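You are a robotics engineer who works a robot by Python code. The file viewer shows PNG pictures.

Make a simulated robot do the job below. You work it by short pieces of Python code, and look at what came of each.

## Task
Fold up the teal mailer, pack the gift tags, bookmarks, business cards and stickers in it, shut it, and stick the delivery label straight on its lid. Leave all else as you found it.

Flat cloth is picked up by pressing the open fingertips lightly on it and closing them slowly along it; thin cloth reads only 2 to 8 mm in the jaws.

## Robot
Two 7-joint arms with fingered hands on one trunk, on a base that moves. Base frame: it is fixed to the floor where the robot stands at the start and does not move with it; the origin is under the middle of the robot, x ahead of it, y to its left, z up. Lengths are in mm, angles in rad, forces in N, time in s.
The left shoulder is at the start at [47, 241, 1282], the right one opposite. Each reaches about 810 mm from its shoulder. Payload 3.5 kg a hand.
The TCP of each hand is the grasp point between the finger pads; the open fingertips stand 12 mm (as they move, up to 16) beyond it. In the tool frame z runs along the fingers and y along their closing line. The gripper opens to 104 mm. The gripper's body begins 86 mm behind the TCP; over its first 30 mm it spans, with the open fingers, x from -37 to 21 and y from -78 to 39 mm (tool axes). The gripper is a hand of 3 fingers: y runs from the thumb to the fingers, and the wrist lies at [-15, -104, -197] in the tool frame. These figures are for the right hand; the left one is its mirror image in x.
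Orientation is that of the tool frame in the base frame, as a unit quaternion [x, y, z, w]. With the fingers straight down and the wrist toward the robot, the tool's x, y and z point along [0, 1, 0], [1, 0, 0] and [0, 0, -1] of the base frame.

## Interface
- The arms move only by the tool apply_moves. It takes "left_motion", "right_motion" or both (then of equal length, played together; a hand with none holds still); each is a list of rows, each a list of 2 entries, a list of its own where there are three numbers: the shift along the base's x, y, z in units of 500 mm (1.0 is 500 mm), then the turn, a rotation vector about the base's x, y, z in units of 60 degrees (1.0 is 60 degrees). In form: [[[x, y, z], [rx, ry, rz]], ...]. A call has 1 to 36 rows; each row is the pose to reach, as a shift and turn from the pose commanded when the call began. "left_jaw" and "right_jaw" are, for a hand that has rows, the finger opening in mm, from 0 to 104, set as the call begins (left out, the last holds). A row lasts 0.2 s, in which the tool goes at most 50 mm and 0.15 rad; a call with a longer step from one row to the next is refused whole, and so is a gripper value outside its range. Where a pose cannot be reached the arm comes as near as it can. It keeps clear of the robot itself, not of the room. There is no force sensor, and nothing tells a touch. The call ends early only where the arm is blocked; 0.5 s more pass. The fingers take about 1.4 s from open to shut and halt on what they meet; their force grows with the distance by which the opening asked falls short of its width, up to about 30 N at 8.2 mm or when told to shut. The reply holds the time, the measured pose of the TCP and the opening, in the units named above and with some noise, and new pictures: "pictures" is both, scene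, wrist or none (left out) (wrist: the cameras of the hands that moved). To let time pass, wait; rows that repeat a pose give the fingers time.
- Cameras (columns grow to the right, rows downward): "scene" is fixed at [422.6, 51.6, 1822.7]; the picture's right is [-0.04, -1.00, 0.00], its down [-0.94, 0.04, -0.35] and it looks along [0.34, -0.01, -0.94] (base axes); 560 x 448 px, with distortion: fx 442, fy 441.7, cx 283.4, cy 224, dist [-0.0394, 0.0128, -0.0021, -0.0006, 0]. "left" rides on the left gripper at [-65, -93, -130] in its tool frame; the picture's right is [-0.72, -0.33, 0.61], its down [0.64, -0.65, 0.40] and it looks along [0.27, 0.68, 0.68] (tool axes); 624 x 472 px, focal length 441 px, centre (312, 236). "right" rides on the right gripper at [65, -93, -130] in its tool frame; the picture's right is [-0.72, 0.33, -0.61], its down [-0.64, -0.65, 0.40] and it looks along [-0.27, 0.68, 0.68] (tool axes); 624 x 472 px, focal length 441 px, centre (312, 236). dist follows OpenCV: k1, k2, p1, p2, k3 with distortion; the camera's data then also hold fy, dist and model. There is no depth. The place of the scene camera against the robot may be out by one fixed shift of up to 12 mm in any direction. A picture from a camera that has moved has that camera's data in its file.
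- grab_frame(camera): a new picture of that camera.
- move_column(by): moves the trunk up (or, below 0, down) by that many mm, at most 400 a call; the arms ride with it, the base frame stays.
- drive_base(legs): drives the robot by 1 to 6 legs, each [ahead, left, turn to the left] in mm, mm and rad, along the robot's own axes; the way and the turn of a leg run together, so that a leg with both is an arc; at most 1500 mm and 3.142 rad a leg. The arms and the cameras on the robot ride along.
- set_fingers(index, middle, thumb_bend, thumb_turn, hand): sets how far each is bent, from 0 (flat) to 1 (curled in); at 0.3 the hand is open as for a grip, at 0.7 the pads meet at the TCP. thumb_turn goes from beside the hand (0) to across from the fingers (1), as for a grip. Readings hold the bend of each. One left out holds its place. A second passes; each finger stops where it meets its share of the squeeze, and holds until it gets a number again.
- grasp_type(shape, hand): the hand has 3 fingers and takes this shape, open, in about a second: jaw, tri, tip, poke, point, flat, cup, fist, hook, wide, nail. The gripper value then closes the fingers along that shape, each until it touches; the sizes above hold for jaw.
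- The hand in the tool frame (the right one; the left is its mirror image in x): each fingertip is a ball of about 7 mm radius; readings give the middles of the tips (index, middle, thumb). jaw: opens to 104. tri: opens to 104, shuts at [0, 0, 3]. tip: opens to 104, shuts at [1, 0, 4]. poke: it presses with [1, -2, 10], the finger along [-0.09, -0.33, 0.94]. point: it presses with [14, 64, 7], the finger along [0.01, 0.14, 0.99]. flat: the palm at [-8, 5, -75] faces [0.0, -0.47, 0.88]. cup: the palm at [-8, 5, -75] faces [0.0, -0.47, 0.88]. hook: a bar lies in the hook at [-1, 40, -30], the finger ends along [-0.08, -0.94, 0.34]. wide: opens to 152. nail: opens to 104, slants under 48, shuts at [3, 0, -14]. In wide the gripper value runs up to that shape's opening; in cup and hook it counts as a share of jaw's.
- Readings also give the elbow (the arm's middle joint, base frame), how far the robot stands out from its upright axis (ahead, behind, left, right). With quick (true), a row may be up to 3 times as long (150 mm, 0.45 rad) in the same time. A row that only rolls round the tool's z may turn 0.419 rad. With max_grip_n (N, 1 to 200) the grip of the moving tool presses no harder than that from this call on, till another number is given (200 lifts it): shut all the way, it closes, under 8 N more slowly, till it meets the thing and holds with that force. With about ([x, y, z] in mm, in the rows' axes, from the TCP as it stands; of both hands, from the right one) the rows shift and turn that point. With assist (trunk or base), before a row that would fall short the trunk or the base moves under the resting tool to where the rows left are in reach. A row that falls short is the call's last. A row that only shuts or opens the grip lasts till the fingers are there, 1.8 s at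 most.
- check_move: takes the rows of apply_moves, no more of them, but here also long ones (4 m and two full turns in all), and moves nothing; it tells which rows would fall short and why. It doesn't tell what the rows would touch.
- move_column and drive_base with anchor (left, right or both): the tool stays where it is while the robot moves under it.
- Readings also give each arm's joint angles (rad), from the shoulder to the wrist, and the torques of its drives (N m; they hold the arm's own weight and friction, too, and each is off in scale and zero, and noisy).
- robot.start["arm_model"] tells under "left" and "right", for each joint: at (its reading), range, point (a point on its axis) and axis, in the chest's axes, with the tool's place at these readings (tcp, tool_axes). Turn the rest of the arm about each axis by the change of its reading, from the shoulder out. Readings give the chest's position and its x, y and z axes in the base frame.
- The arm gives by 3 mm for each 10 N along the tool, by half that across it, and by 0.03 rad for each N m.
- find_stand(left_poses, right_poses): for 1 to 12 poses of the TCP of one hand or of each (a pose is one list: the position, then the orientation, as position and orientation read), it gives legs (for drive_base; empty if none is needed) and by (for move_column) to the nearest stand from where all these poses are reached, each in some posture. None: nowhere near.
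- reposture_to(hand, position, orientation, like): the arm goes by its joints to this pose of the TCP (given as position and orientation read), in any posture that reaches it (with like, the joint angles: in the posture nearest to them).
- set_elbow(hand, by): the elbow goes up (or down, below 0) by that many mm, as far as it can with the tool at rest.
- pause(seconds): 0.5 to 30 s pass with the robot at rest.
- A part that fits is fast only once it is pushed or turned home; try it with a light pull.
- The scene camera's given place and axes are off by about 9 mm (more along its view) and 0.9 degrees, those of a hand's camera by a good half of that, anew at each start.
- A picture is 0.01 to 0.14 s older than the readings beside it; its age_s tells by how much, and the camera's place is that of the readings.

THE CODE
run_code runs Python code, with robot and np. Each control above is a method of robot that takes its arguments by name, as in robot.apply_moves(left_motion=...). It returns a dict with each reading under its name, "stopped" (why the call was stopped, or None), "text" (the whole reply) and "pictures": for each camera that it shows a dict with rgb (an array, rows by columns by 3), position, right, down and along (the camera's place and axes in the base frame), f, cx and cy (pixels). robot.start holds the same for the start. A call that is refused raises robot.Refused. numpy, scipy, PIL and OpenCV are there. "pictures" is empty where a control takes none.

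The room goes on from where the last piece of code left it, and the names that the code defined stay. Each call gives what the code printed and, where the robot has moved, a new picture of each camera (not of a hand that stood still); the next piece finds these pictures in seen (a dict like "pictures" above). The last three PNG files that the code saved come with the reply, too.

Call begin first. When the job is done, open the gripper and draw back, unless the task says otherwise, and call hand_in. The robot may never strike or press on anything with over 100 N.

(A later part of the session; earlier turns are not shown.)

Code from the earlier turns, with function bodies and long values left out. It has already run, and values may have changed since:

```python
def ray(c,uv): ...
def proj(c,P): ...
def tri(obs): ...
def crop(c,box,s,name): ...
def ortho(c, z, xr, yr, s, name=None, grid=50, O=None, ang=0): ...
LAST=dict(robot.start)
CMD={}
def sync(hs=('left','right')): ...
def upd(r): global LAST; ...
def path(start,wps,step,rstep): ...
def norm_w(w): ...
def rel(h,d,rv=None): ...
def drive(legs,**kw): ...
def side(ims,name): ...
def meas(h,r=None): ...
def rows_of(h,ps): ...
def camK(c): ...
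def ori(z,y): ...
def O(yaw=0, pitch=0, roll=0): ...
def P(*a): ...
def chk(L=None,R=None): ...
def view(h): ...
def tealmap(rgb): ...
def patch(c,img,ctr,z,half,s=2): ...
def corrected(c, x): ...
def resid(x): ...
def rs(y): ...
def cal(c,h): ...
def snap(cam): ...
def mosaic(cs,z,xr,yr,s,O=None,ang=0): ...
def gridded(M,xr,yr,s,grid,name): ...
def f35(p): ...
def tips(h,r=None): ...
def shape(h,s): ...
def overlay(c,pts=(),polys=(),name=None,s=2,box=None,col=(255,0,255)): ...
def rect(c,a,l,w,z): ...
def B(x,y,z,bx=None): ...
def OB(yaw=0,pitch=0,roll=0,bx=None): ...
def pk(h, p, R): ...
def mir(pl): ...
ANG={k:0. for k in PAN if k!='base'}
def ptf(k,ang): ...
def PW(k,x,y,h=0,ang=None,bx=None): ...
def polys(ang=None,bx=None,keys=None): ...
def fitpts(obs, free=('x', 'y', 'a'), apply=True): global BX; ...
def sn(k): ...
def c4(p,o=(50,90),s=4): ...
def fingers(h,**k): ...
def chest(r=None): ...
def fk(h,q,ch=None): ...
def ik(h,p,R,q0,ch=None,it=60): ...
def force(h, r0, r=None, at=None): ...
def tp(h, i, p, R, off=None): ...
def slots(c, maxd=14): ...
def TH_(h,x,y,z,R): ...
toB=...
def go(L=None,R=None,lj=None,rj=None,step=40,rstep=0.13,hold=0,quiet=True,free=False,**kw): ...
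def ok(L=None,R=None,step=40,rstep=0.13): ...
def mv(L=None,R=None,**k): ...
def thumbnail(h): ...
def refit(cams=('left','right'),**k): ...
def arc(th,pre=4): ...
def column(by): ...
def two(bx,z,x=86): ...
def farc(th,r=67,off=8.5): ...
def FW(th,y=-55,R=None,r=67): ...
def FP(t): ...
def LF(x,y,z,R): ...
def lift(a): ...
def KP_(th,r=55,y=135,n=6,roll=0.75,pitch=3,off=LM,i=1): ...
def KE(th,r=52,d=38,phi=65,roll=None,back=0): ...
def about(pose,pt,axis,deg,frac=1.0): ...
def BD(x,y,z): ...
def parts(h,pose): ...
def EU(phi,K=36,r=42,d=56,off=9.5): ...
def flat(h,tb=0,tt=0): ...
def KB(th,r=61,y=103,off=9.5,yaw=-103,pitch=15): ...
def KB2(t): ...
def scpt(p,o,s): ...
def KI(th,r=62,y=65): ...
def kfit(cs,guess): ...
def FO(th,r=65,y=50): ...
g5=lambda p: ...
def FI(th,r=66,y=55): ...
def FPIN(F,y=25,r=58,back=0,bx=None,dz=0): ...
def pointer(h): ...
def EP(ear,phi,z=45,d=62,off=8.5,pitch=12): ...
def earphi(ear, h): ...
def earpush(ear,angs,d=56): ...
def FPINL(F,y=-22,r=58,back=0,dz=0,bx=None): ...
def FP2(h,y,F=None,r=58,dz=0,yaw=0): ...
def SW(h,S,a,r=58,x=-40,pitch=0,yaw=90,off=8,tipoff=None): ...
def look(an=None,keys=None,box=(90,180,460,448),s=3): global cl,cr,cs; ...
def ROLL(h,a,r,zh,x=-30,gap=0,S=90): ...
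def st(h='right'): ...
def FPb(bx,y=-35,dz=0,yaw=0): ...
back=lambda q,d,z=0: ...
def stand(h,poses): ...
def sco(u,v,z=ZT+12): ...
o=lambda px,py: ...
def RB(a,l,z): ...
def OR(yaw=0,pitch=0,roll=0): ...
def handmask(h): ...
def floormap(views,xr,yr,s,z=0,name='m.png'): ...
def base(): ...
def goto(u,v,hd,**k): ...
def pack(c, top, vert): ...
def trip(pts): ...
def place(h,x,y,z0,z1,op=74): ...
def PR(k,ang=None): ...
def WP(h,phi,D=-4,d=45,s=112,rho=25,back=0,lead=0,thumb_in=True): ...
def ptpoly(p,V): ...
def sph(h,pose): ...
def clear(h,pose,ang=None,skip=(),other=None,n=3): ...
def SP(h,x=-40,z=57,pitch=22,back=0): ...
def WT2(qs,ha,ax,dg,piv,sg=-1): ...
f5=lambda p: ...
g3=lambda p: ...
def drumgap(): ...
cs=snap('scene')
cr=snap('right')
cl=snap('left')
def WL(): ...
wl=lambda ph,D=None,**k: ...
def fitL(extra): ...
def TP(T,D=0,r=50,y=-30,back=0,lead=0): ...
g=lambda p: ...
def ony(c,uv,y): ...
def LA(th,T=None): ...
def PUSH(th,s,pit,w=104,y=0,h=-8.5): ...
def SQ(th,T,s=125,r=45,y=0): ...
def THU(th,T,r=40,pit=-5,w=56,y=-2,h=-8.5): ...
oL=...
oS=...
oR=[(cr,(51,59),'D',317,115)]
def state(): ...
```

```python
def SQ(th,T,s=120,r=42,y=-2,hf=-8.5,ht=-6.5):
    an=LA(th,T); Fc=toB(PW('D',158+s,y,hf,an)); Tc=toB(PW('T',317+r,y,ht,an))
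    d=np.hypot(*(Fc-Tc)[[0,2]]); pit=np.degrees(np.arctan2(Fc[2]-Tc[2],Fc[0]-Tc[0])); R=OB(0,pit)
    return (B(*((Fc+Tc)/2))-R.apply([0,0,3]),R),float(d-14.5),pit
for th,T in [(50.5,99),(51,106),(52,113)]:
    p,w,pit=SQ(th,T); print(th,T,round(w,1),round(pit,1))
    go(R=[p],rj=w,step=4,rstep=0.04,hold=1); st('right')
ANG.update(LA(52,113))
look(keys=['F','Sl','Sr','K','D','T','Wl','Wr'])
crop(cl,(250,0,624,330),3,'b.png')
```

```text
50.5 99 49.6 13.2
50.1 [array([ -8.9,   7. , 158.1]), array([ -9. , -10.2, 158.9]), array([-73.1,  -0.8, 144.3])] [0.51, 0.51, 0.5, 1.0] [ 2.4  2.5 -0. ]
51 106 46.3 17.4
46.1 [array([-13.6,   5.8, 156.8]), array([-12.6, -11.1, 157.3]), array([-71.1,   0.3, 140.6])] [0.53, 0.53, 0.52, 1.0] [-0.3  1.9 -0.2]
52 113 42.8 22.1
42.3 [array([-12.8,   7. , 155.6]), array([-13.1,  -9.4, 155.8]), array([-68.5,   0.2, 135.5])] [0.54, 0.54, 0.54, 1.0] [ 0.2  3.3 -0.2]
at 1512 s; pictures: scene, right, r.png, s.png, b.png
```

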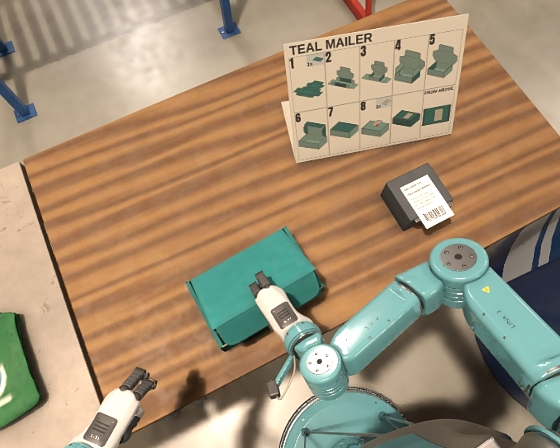

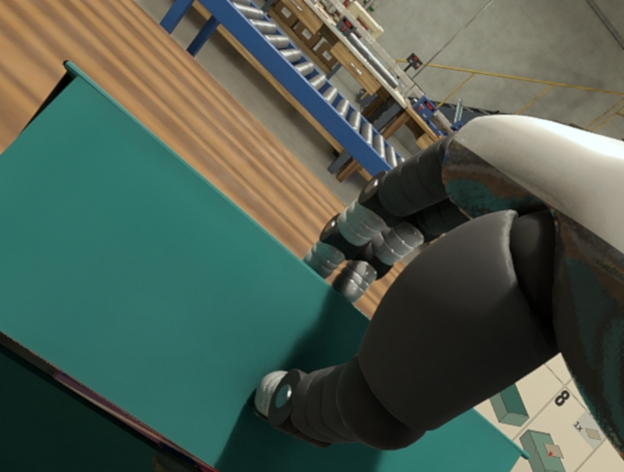

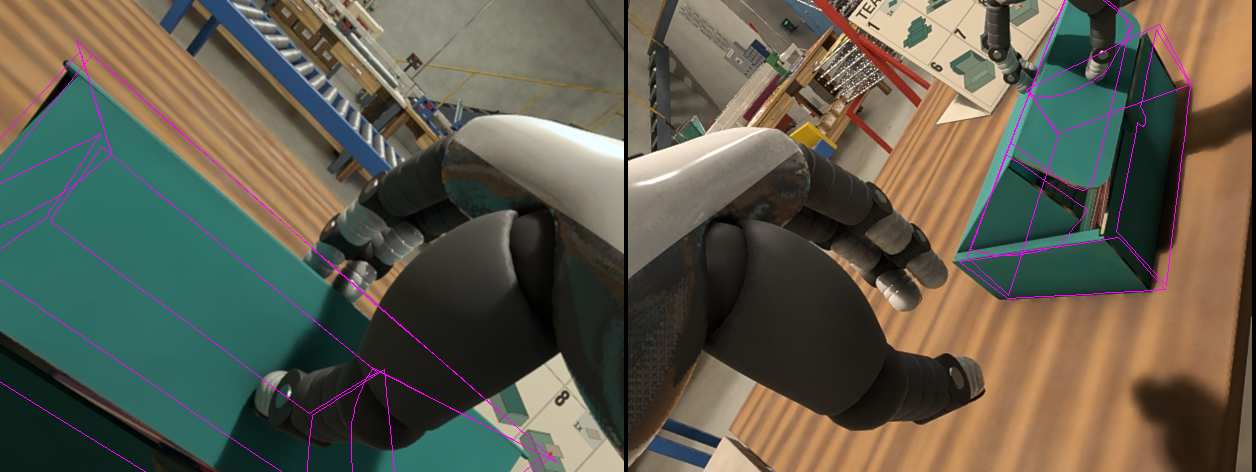

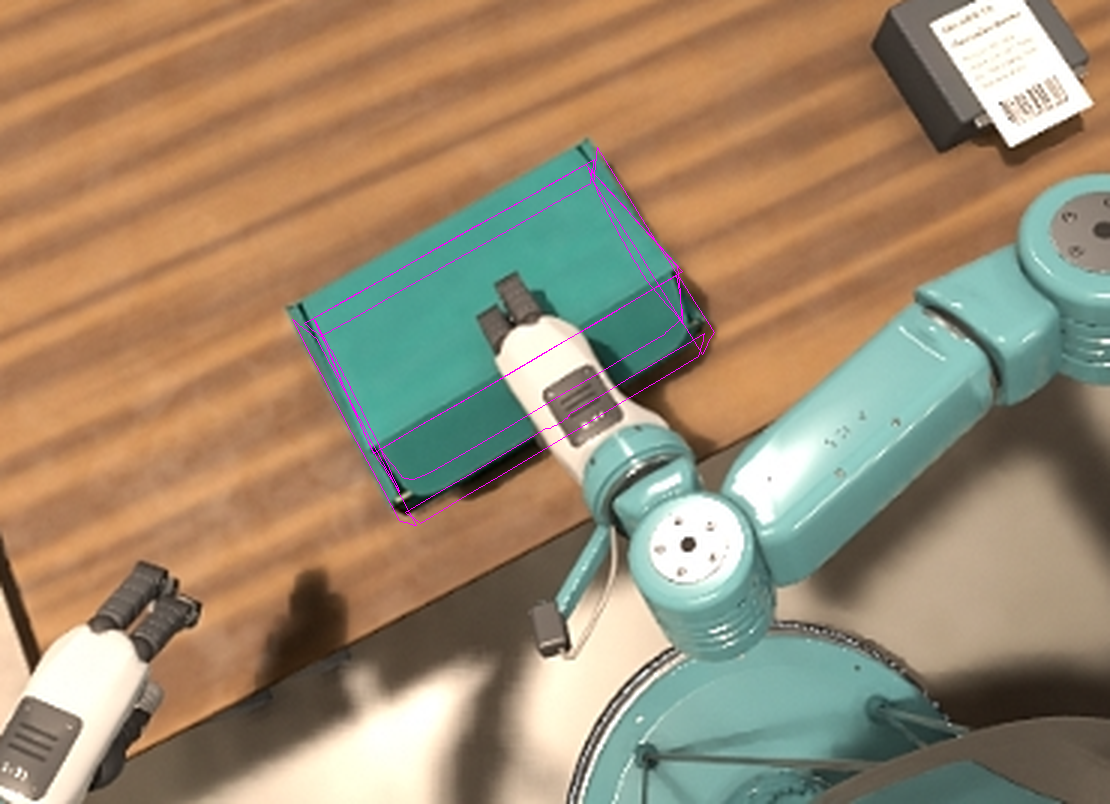

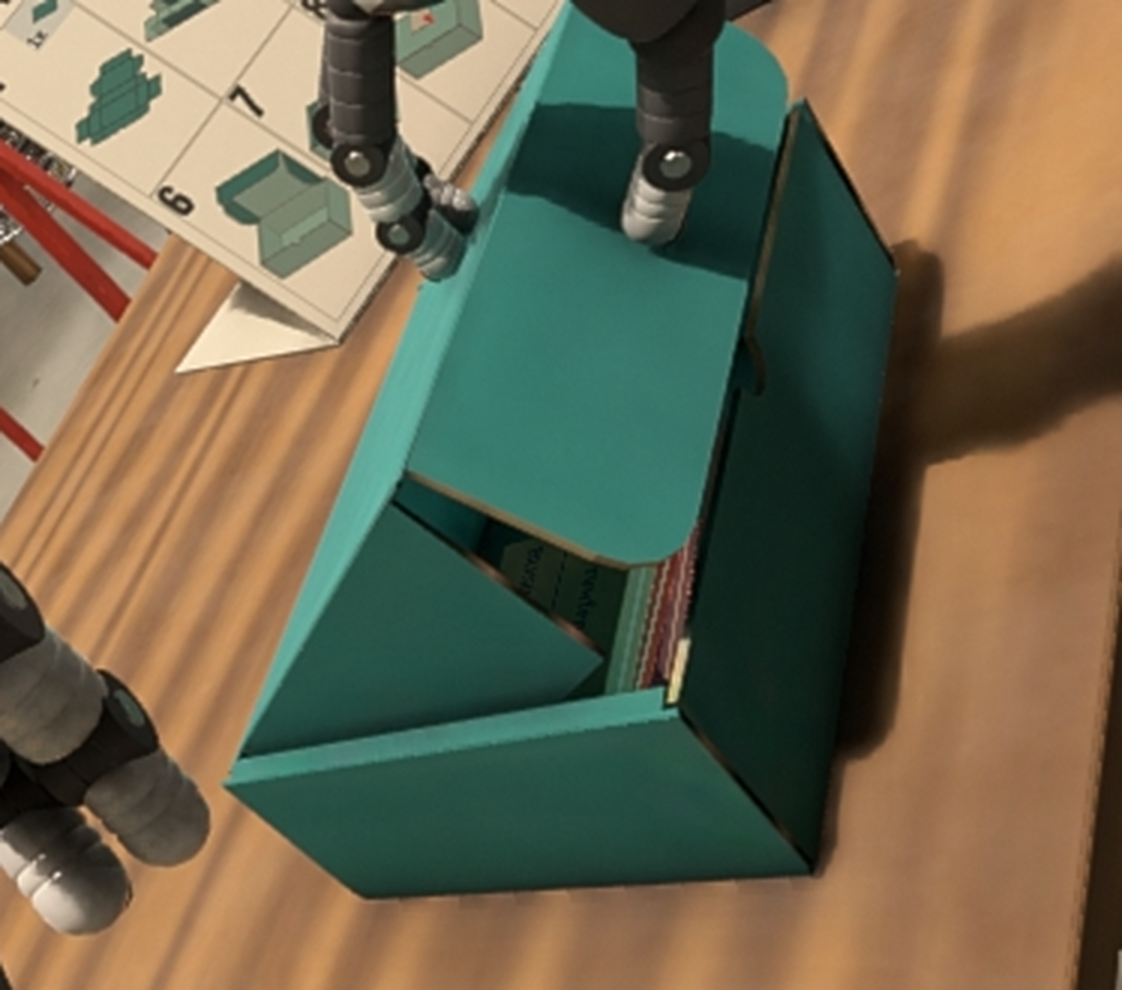

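```python
ANG.update(LA(56,96))
def fit9(pl,ps,pr,free=('x','y','a','D','K','T')):
    KL=[('Sl',82,204),('Sl',-82,204),('base',82,126),('base',-82,126),('Sr',-82,-204),('D',317,115),('Wl',287,184),('T',372,110),('T',390,93),('D',160,115)]
    KS=[('D',317,115),('D',317,-115),('Sl',-82,204),('Sr',-82,-204),('Sl',82,204),('Sr',82,-204)]
    o=[(cl,scpt(p,(250,0),3),*k) for p,k in zip(pl,KL) if p]+[(cs,scpt(p,(90,180),3),*k) for p,k in zip(ps,KS) if p]
    if pr:o.append((cr,pr,'D',317,115))
    fitpts(o,free=free); state()
fit9([(225,785),(680,712),(362,896),(812,874),(805,100),(400,480),(603,658),(628,566),(694,530),(243,756)],[(372,450),(678,272),(393,505),(706,323),(286,308),(589,139)],(66,62),free=('x','y','a','D','K','T','Wl'))
overlay(cl,polys=polys(keys=['F','Sl','Sr','K','D','T','Wl']),name='c.png',s=3,box=(250,0,624,330))
```

```text
{'x': np.float64(615.3), 'y': np.float64(-155.9), 'a': np.float64(3.6), 'D': np.float64(52.5), 'K': np.float64(93.9), 'T': np.float64(91.0), 'Wl': np.float64(89.6)} res [2.8 3.8 1.3 2.2 2.9 1.3 3.4 3.5 3.3 2.  0.8 1.3 1.1 1.5 0.8 1.  1.9]
theta 56.4 T 91.0 tip [-95.   -0.  103.2] crease [-55.7  -0.  164.8] hinge [76.8 -0.  76.8]
idx [128.    6.1  -9.6]
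mid [128.3 -10.3  -9.6]
thumb [37.8 -0.7 -4.9]
at 1512 s; pictures: c.png
```

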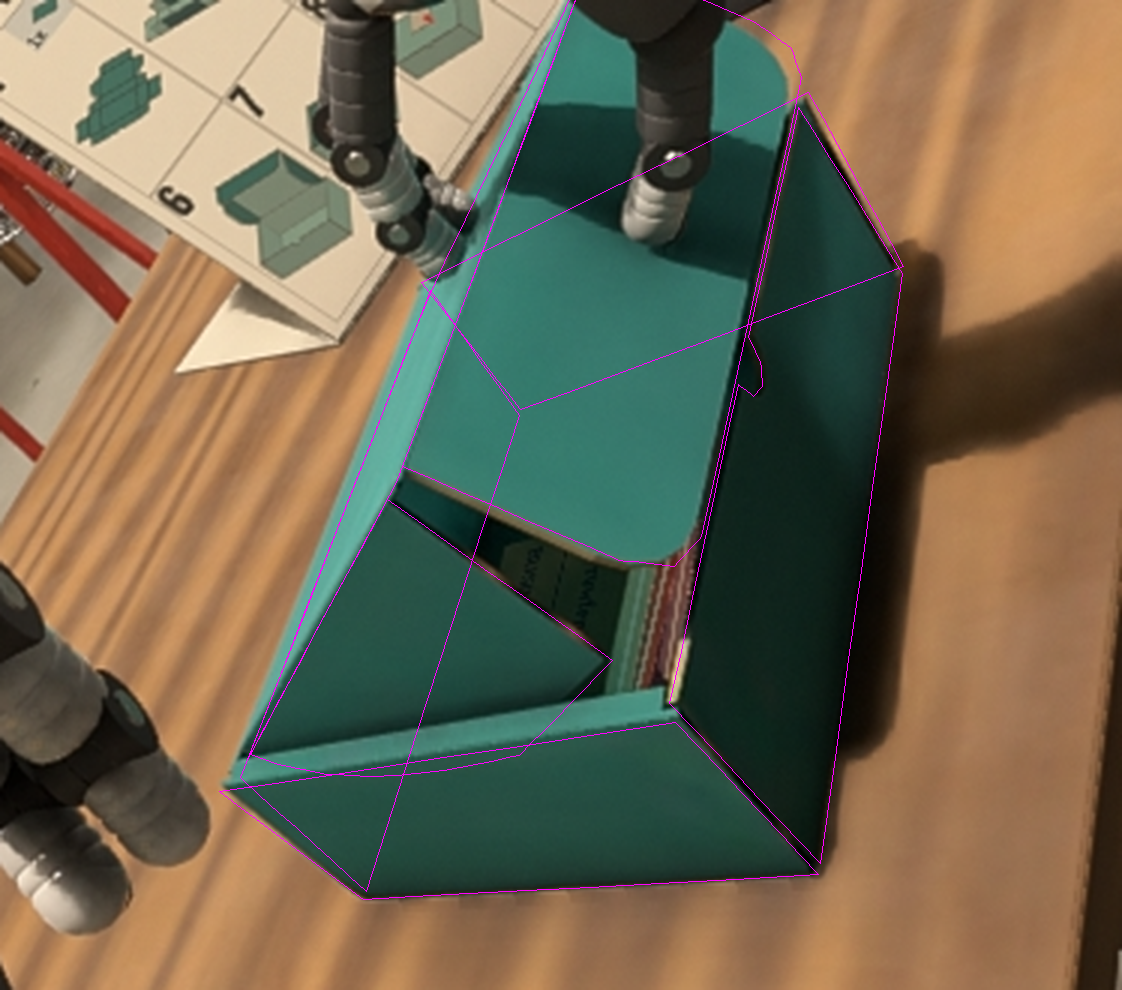

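```python
for th,T in [(56,98),(55.5,105)]:
    p,w,pit=SQ(th,T,s=128,r=38,hf=-6.5,ht=-4.5,y=-3); print(th,T,round(w,1),round(pit,1))
    go(R=[p],rj=w,step=4,rstep=0.04,hold=2); st('right')
ANG.update(LA(55.5,105))
look(keys=['F','Sl','Sr','K','D','T','Wl','Wr'])
crop(cl,(250,0,624,330),3,'b.png')
```

```text
56 98 39.5 22.0
40.1 [array([-23.7,   5.4, 152.6]), array([-22.7, -11.1, 153.4]), array([-76.5,  -1.3, 132.8])] [0.55, 0.54, 0.55, 1.0] [1.1 2.6 0.2]
55.5 105 36.7 25.6
39.0 [array([-23.4,   5.3, 153.8]), array([-24.2, -11.2, 155.1]), array([-72. ,  -1.8, 132.1])] [0.56, 0.56, 0.55, 1.0] [ 0.4  2.3 -0.2]
at 1514 s; pictures: scene, right, r.png, s.png, b.png
```

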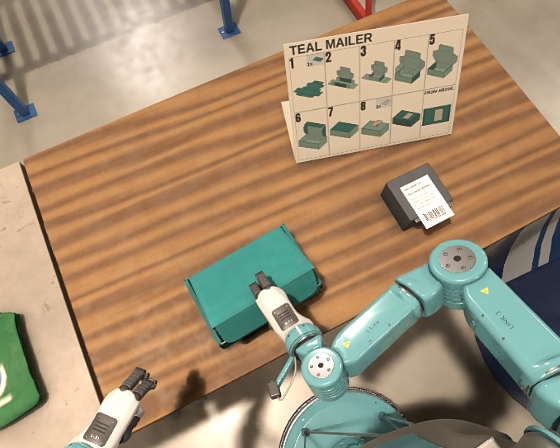

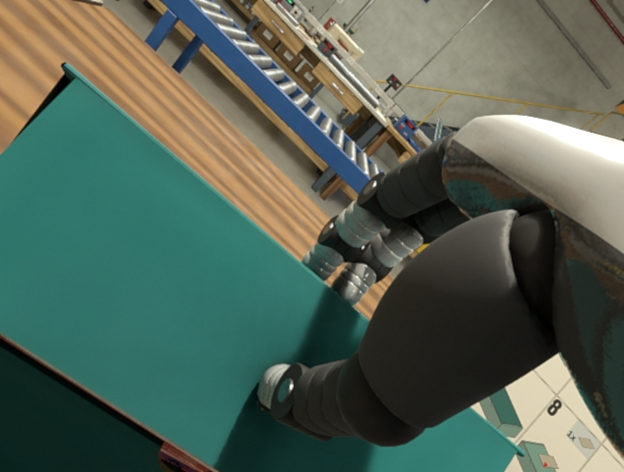

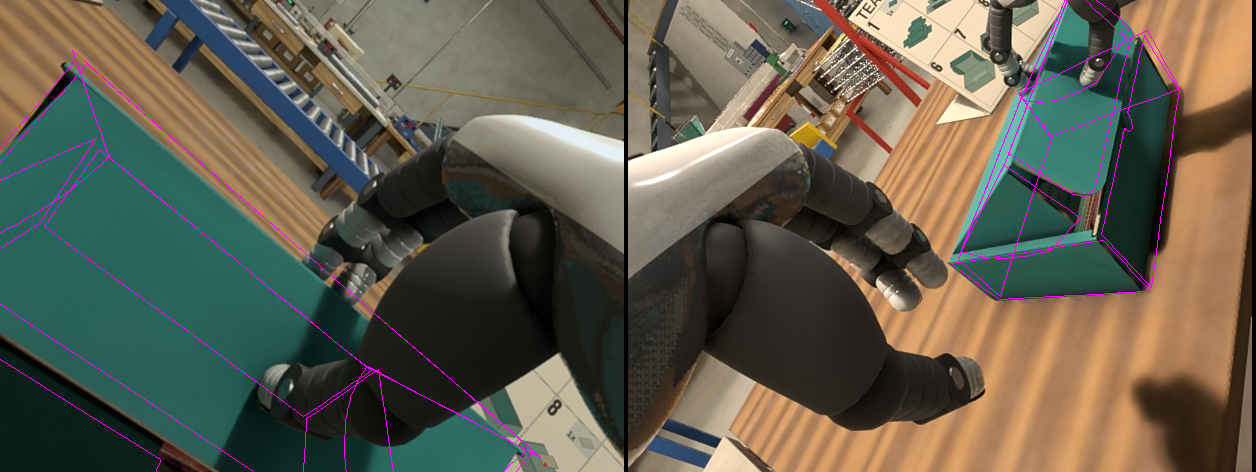

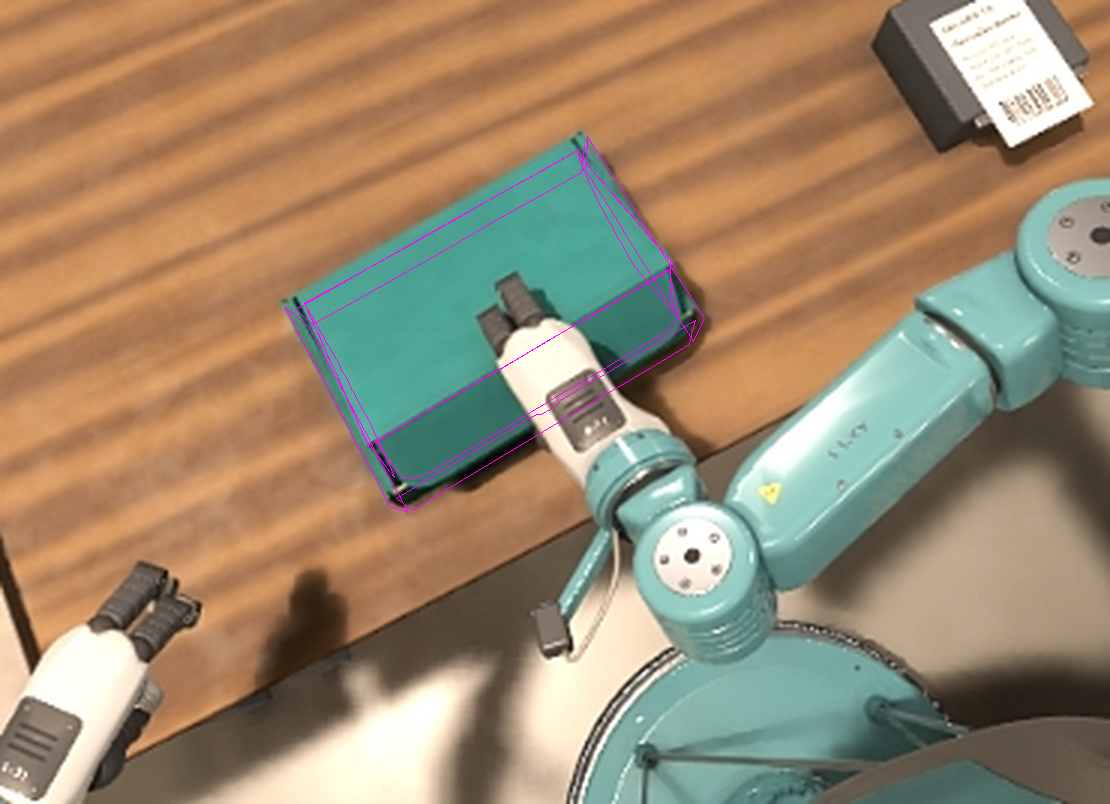

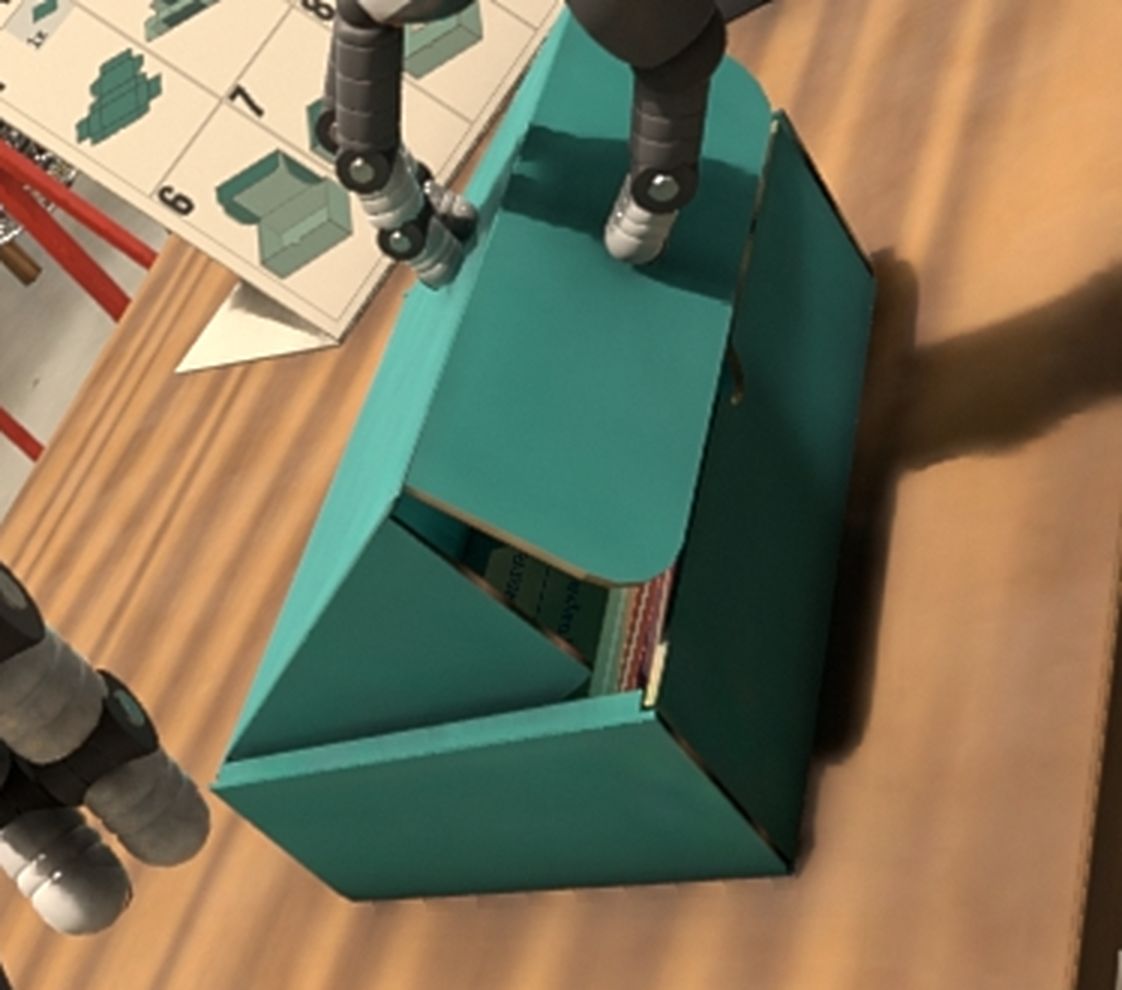

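```python
ANG.update(LA(58,92))
fit9([(211,787),(656,713),(350,900),(790,873),(778,110),(398,493),(590,675),(610,584),(678,553),(228,763)],[(369,448),(675,270),(389,497),(701,315),(281,301),(584,132)],(63,65),free=('x','y','a','D','K','T','Wl'))
for yaw,pit,y,z in [(-90,20,20,42),(-90,30,20,42),(-100,25,20,42),(-80,25,20,42),(-90,15,20,42)]:
    p=(B(100,y,z),OB(yaw,pit)); 
    print(yaw,pit,parts('left',p),clear('left',p,other=CMD['right']),ok(L=[(B(0,300,230),OB(-70,15)),(B(130,150,170),p[1]),(B(130,y,z+30),p[1]),p]))
```

```text
{'x': np.float64(622.5), 'y': np.float64(-155.0), 'a': np.float64(4.0), 'D': np.float64(53.9), 'K': np.float64(94.2), 'T': np.float64(93.4), 'Wl': np.float64(88.3)} res [3.2 4.2 0.8 2.1 3.2 1.4 3.6 1.7 2.8 2.8 1.3 2.4 1.1 2.1 0.7 1.6 2.3]
theta 58.1 T 93.4 tip [-93.3  -0.   96.8] crease [-58.4  -0.  160.9] hinge [76.5  0.  76.8]
idx [131.6   5.1  -8.7]
mid [133.  -11.4  -9.4]
thumb [35.2 -1.6 -4.5]
('left hand would fall short', 'row 5, 6, 7, 8 (row 5: the arm is stretched; short by 65.0 mm and 0.105 rad; the last pose is in reach with the trunk moved by -200.0 mm; with assist the robot looks for a place from which the rows are in reach)')
-90 20 {'cam': array([ 35., 152., 132.]), 'wrist': array([115., 185., 192.]), 'tcp': array([100.,  20.,  42.])} [(4, 'thb', 'D'), (4, 'thb', 'K'), (10, 'thm', 'K')] False
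('left hand would fall short', 'row 4, 5, 6, 7, 8 (row 4: the arm is stretched; short by 4.0 mm and 0.0 rad; the last pose is in reach with the trunk moved by -200.0 mm; with assist the robot looks for a place from which the rows are in reach)')
-90 30 {'cam': array([ 35., 166., 108.]), 'wrist': array([115., 209., 161.]), 'tcp': array([100.,  20.,  42.])} [(1, 'thb', 'K'), (2, 'thb', 'D'), (10, 'body3', 'Il')] False
('left hand would fall short', 'row 4, 5, 6, 7, 8 (row 4: the arm is stretched; short by 20.0 mm and 0.052 rad; the last pose is in reach with the trunk moved by -250.0 mm; with assist the robot looks for a place from which the rows are in reach)')
-100 25 {'cam': array([ 60., 168., 121.]), 'wrist': array([146., 192., 177.]), 'tcp': array([100.,  20.,  42.])} [(12, 'thb', 'D'), (12, 'thb', 'K'), (13, 'kn', 'D')] False
('left hand would fall short', 'row 5, 6, 7, 8 (row 5: the arm is stretched; short by 38.0 mm and 0.035 rad; the last pose is in reach with the trunk moved by -150.0 mm; with assist the robot looks for a place from which the rows are in reach)')
-80 25 {'cam': array([ 12., 146., 121.]), 'wrist': array([ 84., 197., 177.]), 'tcp': array([100.,  20.,  42.])} [(-8, 'thb', 'D'), (-8, 'thb', 'K'), (4, 'thm', 'K')] False
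('left hand would fall short', 'row 5, 6, 7, 8 (row 5: the arm is stretched; short by 61.0 mm and 0.087 rad; the last pose is in reach with the trunk moved by -200.0 mm; with assist the robot looks for a place from which the rows are in reach)')
-90 15 {'cam': array([ 35., 143., 144.]), 'wrist': array([115., 171., 205.]), 'tcp': array([100.,  20.,  42.])} [(6, 'thb', 'D'), (6, 'thb', 'K'), (10, 'thm', 'K')] False
at 1514 s; pictures: scene
```

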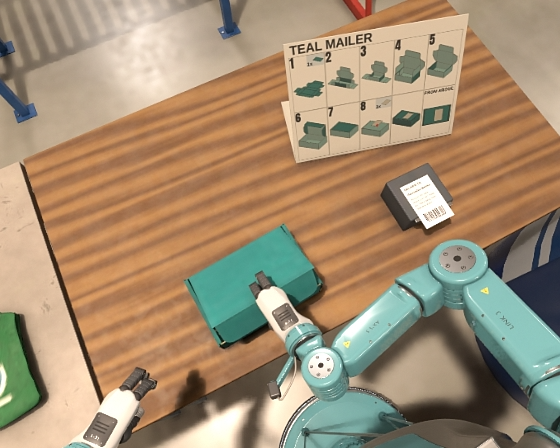

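```python
W=[THU(52,88,r=36,pit=15,w=40,h=-5),THU(45,76,r=38,pit=5,w=40,h=-7),THU(35,68,r=38,pit=0,w=40),THU(25,62,r=38,pit=0,w=40),THU(15,62,r=38,pit=0,w=40,h=-15)]
go(R=W,step=10)
go(R=[rel('right',(0,0,25))])
st('right')
look(LA(25,62),keys=['F','Sl','Sr','K','D','T','Wl','Wr'])
crop(cl,(250,0,624,330),3,'b.png')
```

```text
37.7 [array([ 55.2,   6.6, 276.8]), array([ 55.7, -11.3, 276.9]), array([  3.5,   0.3, 277.6])] [0.56, 0.56, 0.56, 1.0] [ 1.2  2.6 -1.2]
at 1519 s; pictures: scene, right, r.png, s.png, b.png
```

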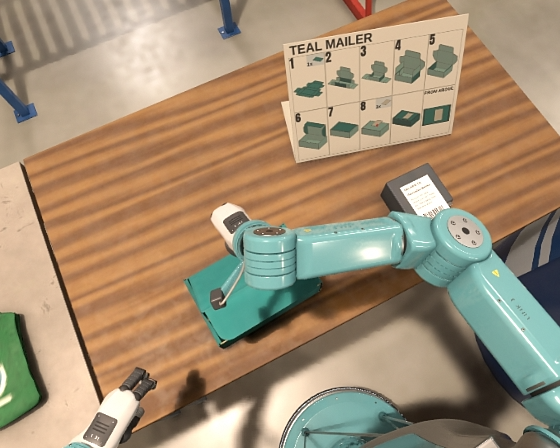

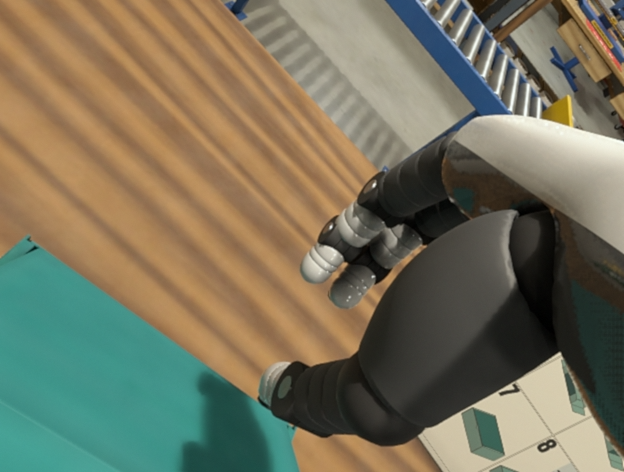

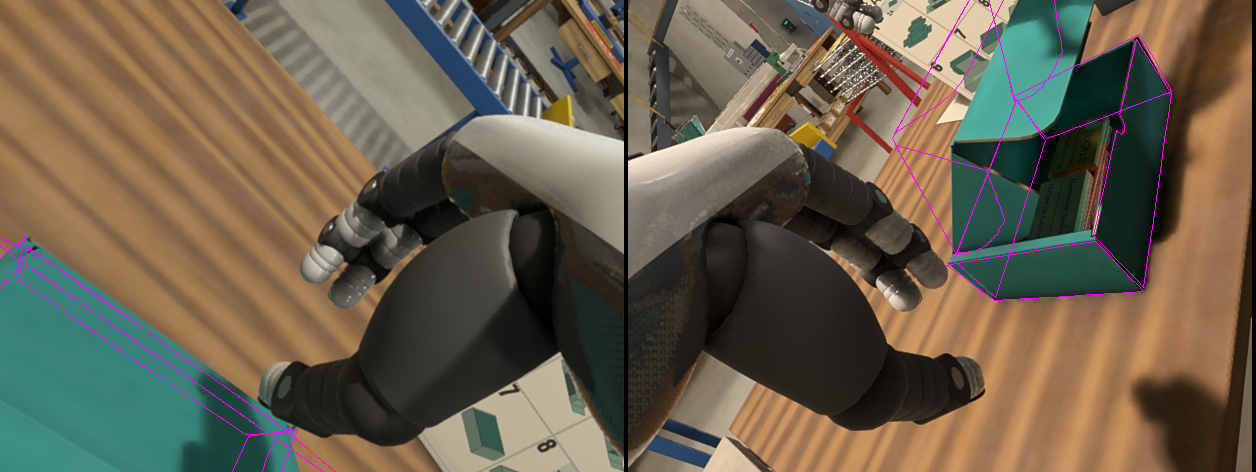

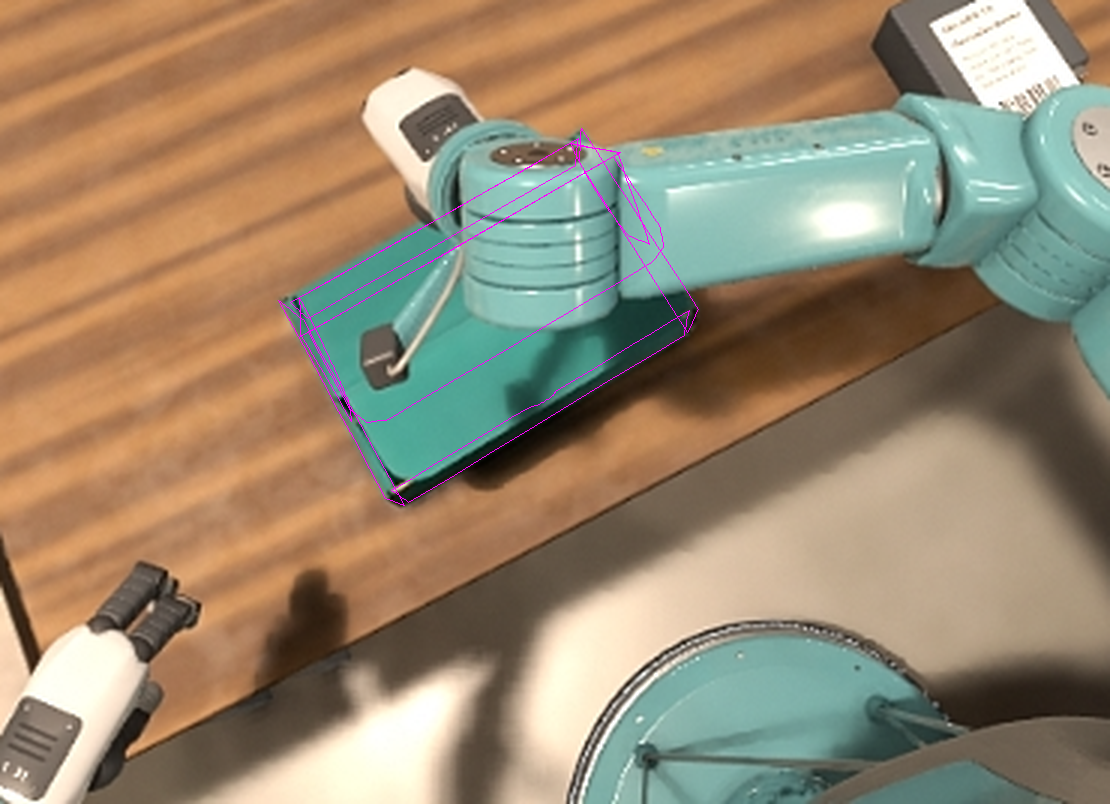

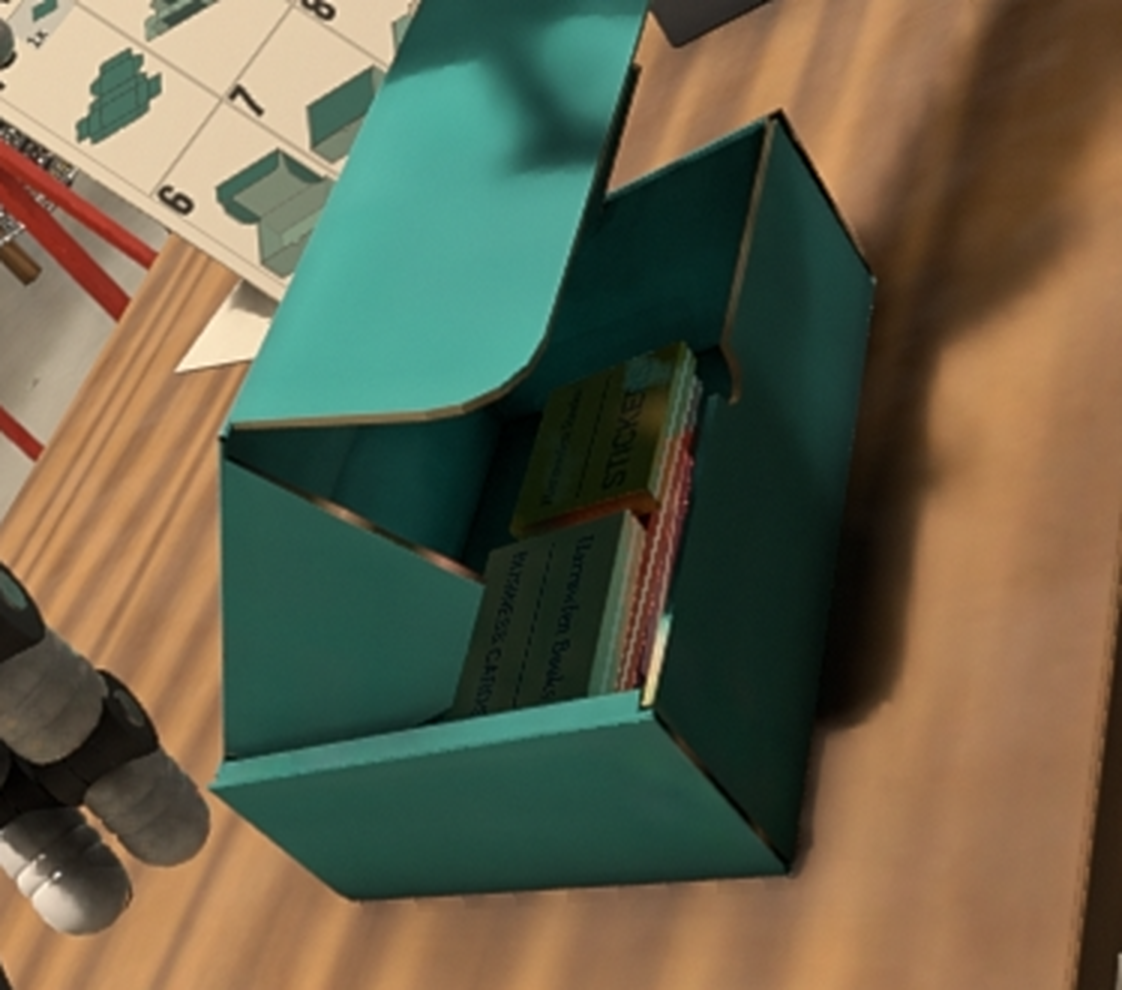

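```python
ANG.update(LA(42,68))
fit9([(211,787),(656,713),(350,900),(790,873),(778,110),(221,433),(487,583),(465,408),(528,370),(226,758)],[(338,401),None,(389,497),(701,315),(281,301),None],None,free=('x','y','a','D','K','T','Wl'))
print({k:v for k,v in LAST.items() if 'chest' in k or 'stand' in k or 'column' in k or 'trunk' in k})
```

```text
{'x': np.float64(623.8), 'y': np.float64(-156.6), 'a': np.float64(4.4), 'D': np.float64(40.2), 'K': np.float64(92.5), 'T': np.float64(71.9), 'Wl': np.float64(89.9)} res [2.4 1.7 0.2 2.7 2.8 1.  0.3 6.4 6.5 1.4 2.1 0.3 3.3 0.7]
theta 42.7 T 71.9 tip [-95.6  -0.  163.3] crease [-29.2   0.  193.7] hinge [78.7  0.  76.9]
idx [ 163.5    7.8 -117.5]
mid [ 163.4  -10.1 -117.9]
thumb [-63.6   1.9 -63.2]
{'trunk travel left (down, up)': [-328.0, 426.0], 'stands out': [627.0, 240.0, 606.0, 324.0], 'chest position': [196.9, -121.3, 1232.3], 'chest axes': [[0.8741, 0.4739, -0.1068], [-0.4766, 0.8791, 0.0], [0.0939, 0.0509, 0.9943]]}
at 1519 s; pictures: none, as the robot has not moved
```

```python
mv(L=[(B(60,240,190),OB(-75,20))],R=[(B(-15,0,262),OB(0,10))])
goto(*base()[:2],-21,anchor='both')
st('left');st('right');print(drumgap(),LAST['left_joint angles'],LAST['right_joint angles'])
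for yaw,pit,y,z in [(-90,20,20,42),(-100,25,20,42),(-100,15,20,42)]:
    p=(B(100,y,z),OB(yaw,pit)); 
    print(yaw,pit,parts('left',p),clear('left',p,other=CMD['right']),ok(L=[(B(130,150,170),p[1]),(B(125,y,z+30),p[1]),p]))
print(ok(R=[THU(43,70,r=45,pit=0,w=50),SQ(55,110,s=125,r=45)[0],SQ(68,108,s=125,r=45)[0],PUSH(90,135,30,w=50)]))
```

```text
base [164.0, -143.0, 0.065] [531.0, 240.0, 669.0, 307.0]
base uv [  89.9 -198.2  -20.8]
30.9 [array([ 61. , 218.7, 195.1]), array([ 77.4, 223.8, 195.1]), array([ 55.7, 265.3, 179. ])] [0.57, 0.57, 0.58, 1.0] [0. 0. 0.]
37.7 [array([ 12.1,  10.1, 260.7]), array([ 12.7,  -7.8, 261. ]), array([-39. ,   3.5, 252.7])] [0.56, 0.56, 0.56, 1.0] [0. 0. 0.]
(474, 1182) [-0.086, 1.267, 0.253, 1.459, 2.185, -1.143, -1.253] [1.471, -0.311, -1.346, 1.333, 0.565, -1.428, 1.108]
-90 20 {'cam': array([ 35., 152., 132.]), 'wrist': array([115., 185., 192.]), 'tcp': array([100.,  20.,  42.])} [(2, 'thb', 'D'), (2, 'thb', 'K'), (9, 'thm', 'K')] True
('left hand would fall short', 'row 4 (row 4: the arm is stretched; short by 81.0 mm and 0.0 rad; another posture of the arm reaches the last pose; with assist the robot looks for a place from which the rows are in reach)')
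-100 25 {'cam': array([ 60., 168., 121.]), 'wrist': array([146., 192., 177.]), 'tcp': array([100.,  20.,  42.])} [(10, 'thb', 'D'), (10, 'thb', 'K'), (11, 'kn', 'D')] False
-100 15 {'cam': array([ 57., 153., 144.]), 'wrist': array([141., 167., 205.]), 'tcp': array([100.,  20.,  42.])} [(9, 'kn', 'D'), (9, 'kn', 'K'), (12, 'thb', 'D')] True
True
at 1525 s; pictures: scene, right, left
```

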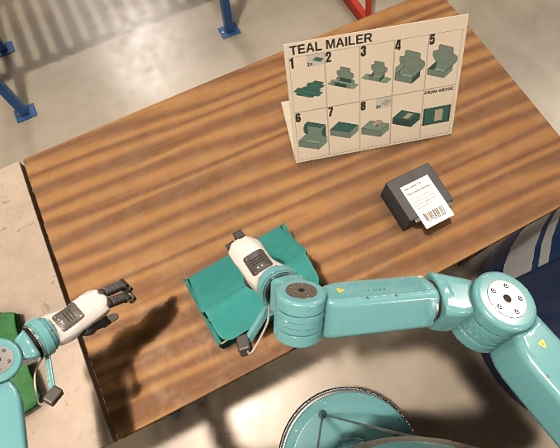

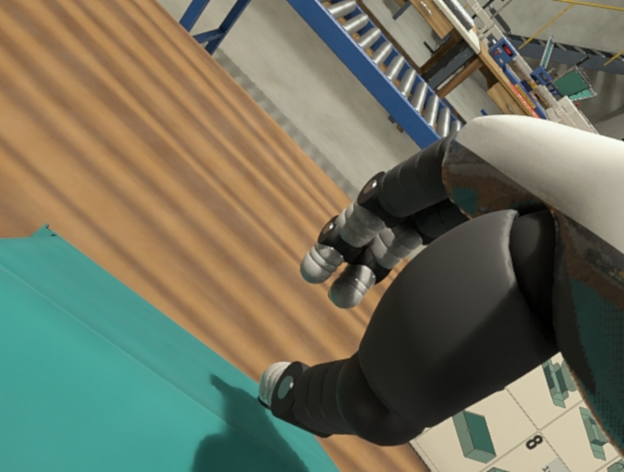

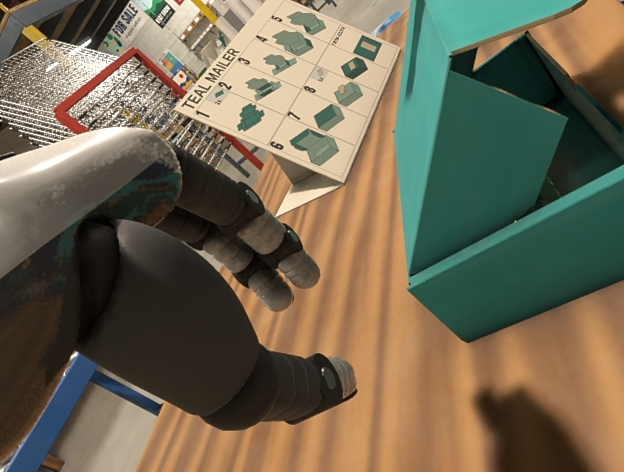

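```python
def BS(x,roll,yaw=-88,pit=15,y=35,z=40): return (B(x,y,z),OB(yaw,pit,roll))
for roll in (10,-10):
    p=BS(94,roll)
    tp_=[toB(p[0]+p[1].apply(v)).round(0) for v in [(-6,59,3),(11,59,4),(0,-60,2)]]
    print(roll,parts('left',p),tp_,clear('left',p,other=SQ(55,110,s=125,r=45)[0]),ok(L=[(B(130,150,150),p[1]),(B(115,35,70),p[1]),p]))
look(keys=['F','Sl','Sr','K','D','T','Wl','Wr'])
```

```text
10 {'cam': array([  8., 156., 129.]), 'wrist': array([ 75., 186., 203.]), 'tcp': array([94., 35., 40.])} [array([ 88., -23.,  51.]), array([105., -23.,  53.]), array([95., 93., 23.])] [(-10, 'thb', 'D'), (-9, 'thb', 'K'), (-2, 'kn', 'D')] True
-10 {'cam': array([ 43., 157., 151.]), 'wrist': array([132., 188., 198.]), 'tcp': array([94., 35., 40.])} [array([ 92., -23.,  53.]), array([109., -23.,  49.]), array([89., 92., 23.])] [(3, 'thb', 'D'), (3, 'thb', 'K'), (5, 'thm', 'K')] True
at 1525 s; pictures: scene, r.png, s.png
```

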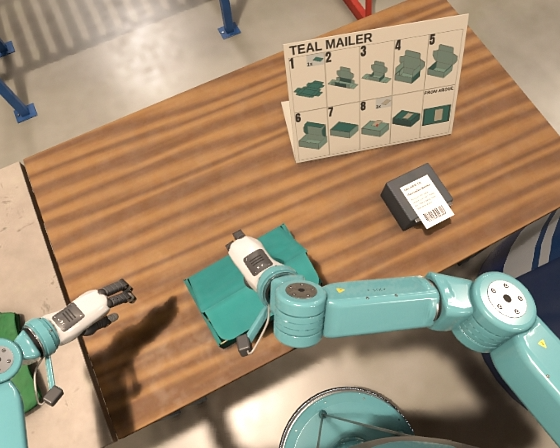

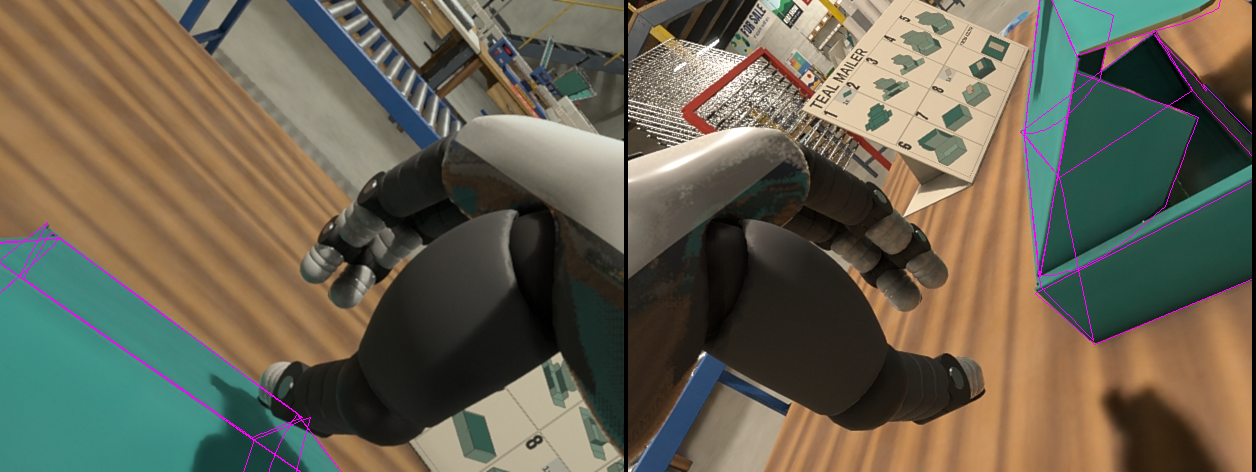

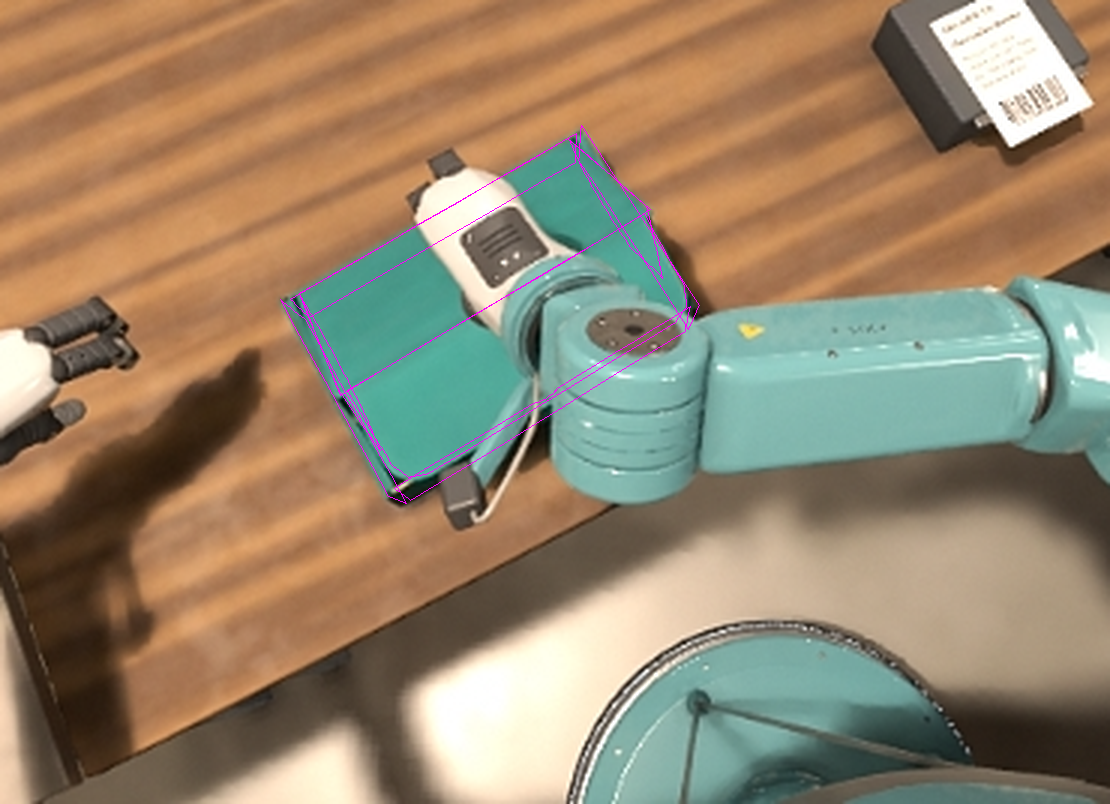

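```python
p=BS(95,-10,yaw=-90)
mv(L=[(B(130,150,150),p[1])],lj=104)
mv(L=[(B(112,35,75),p[1]),(B(106,35,40),p[1])],step=25)
st('left')
go(L=[p],step=4,hold=1); st('left')
go(R=[THU(43,70,r=46,pit=0,w=56,h=-20,y=0)],rj=56,step=20,hold=1); st('right')
look(keys=['F','Sl','Sr','K','D','T','Wl','Wr'])
```

```text
101.2 [array([101.3, -21.2,  52.3]), array([117.5, -22. ,  47.7]), array([102.4,  92.6,  20.9])] [0.31, 0.3, 0.33, 0.98] [-1.2  0.8 -1.1]
101.2 [array([ 91. , -21.9,  52.3]), array([107.1, -22.7,  47.7]), array([92.1, 91.9, 21.1])] [0.31, 0.3, 0.33, 0.98] [-0.5  0.1 -1. ]
54.4 [array([-10.2,   6.6, 193.1]), array([-10.7, -10.1, 193.9]), array([-82.6,  -0.1, 193.8])] [0.49, 0.49, 0.5, 1.0] [-1.2  0.4  0.4]
at 1531 s; pictures: scene, right, left, r.png, s.png
```

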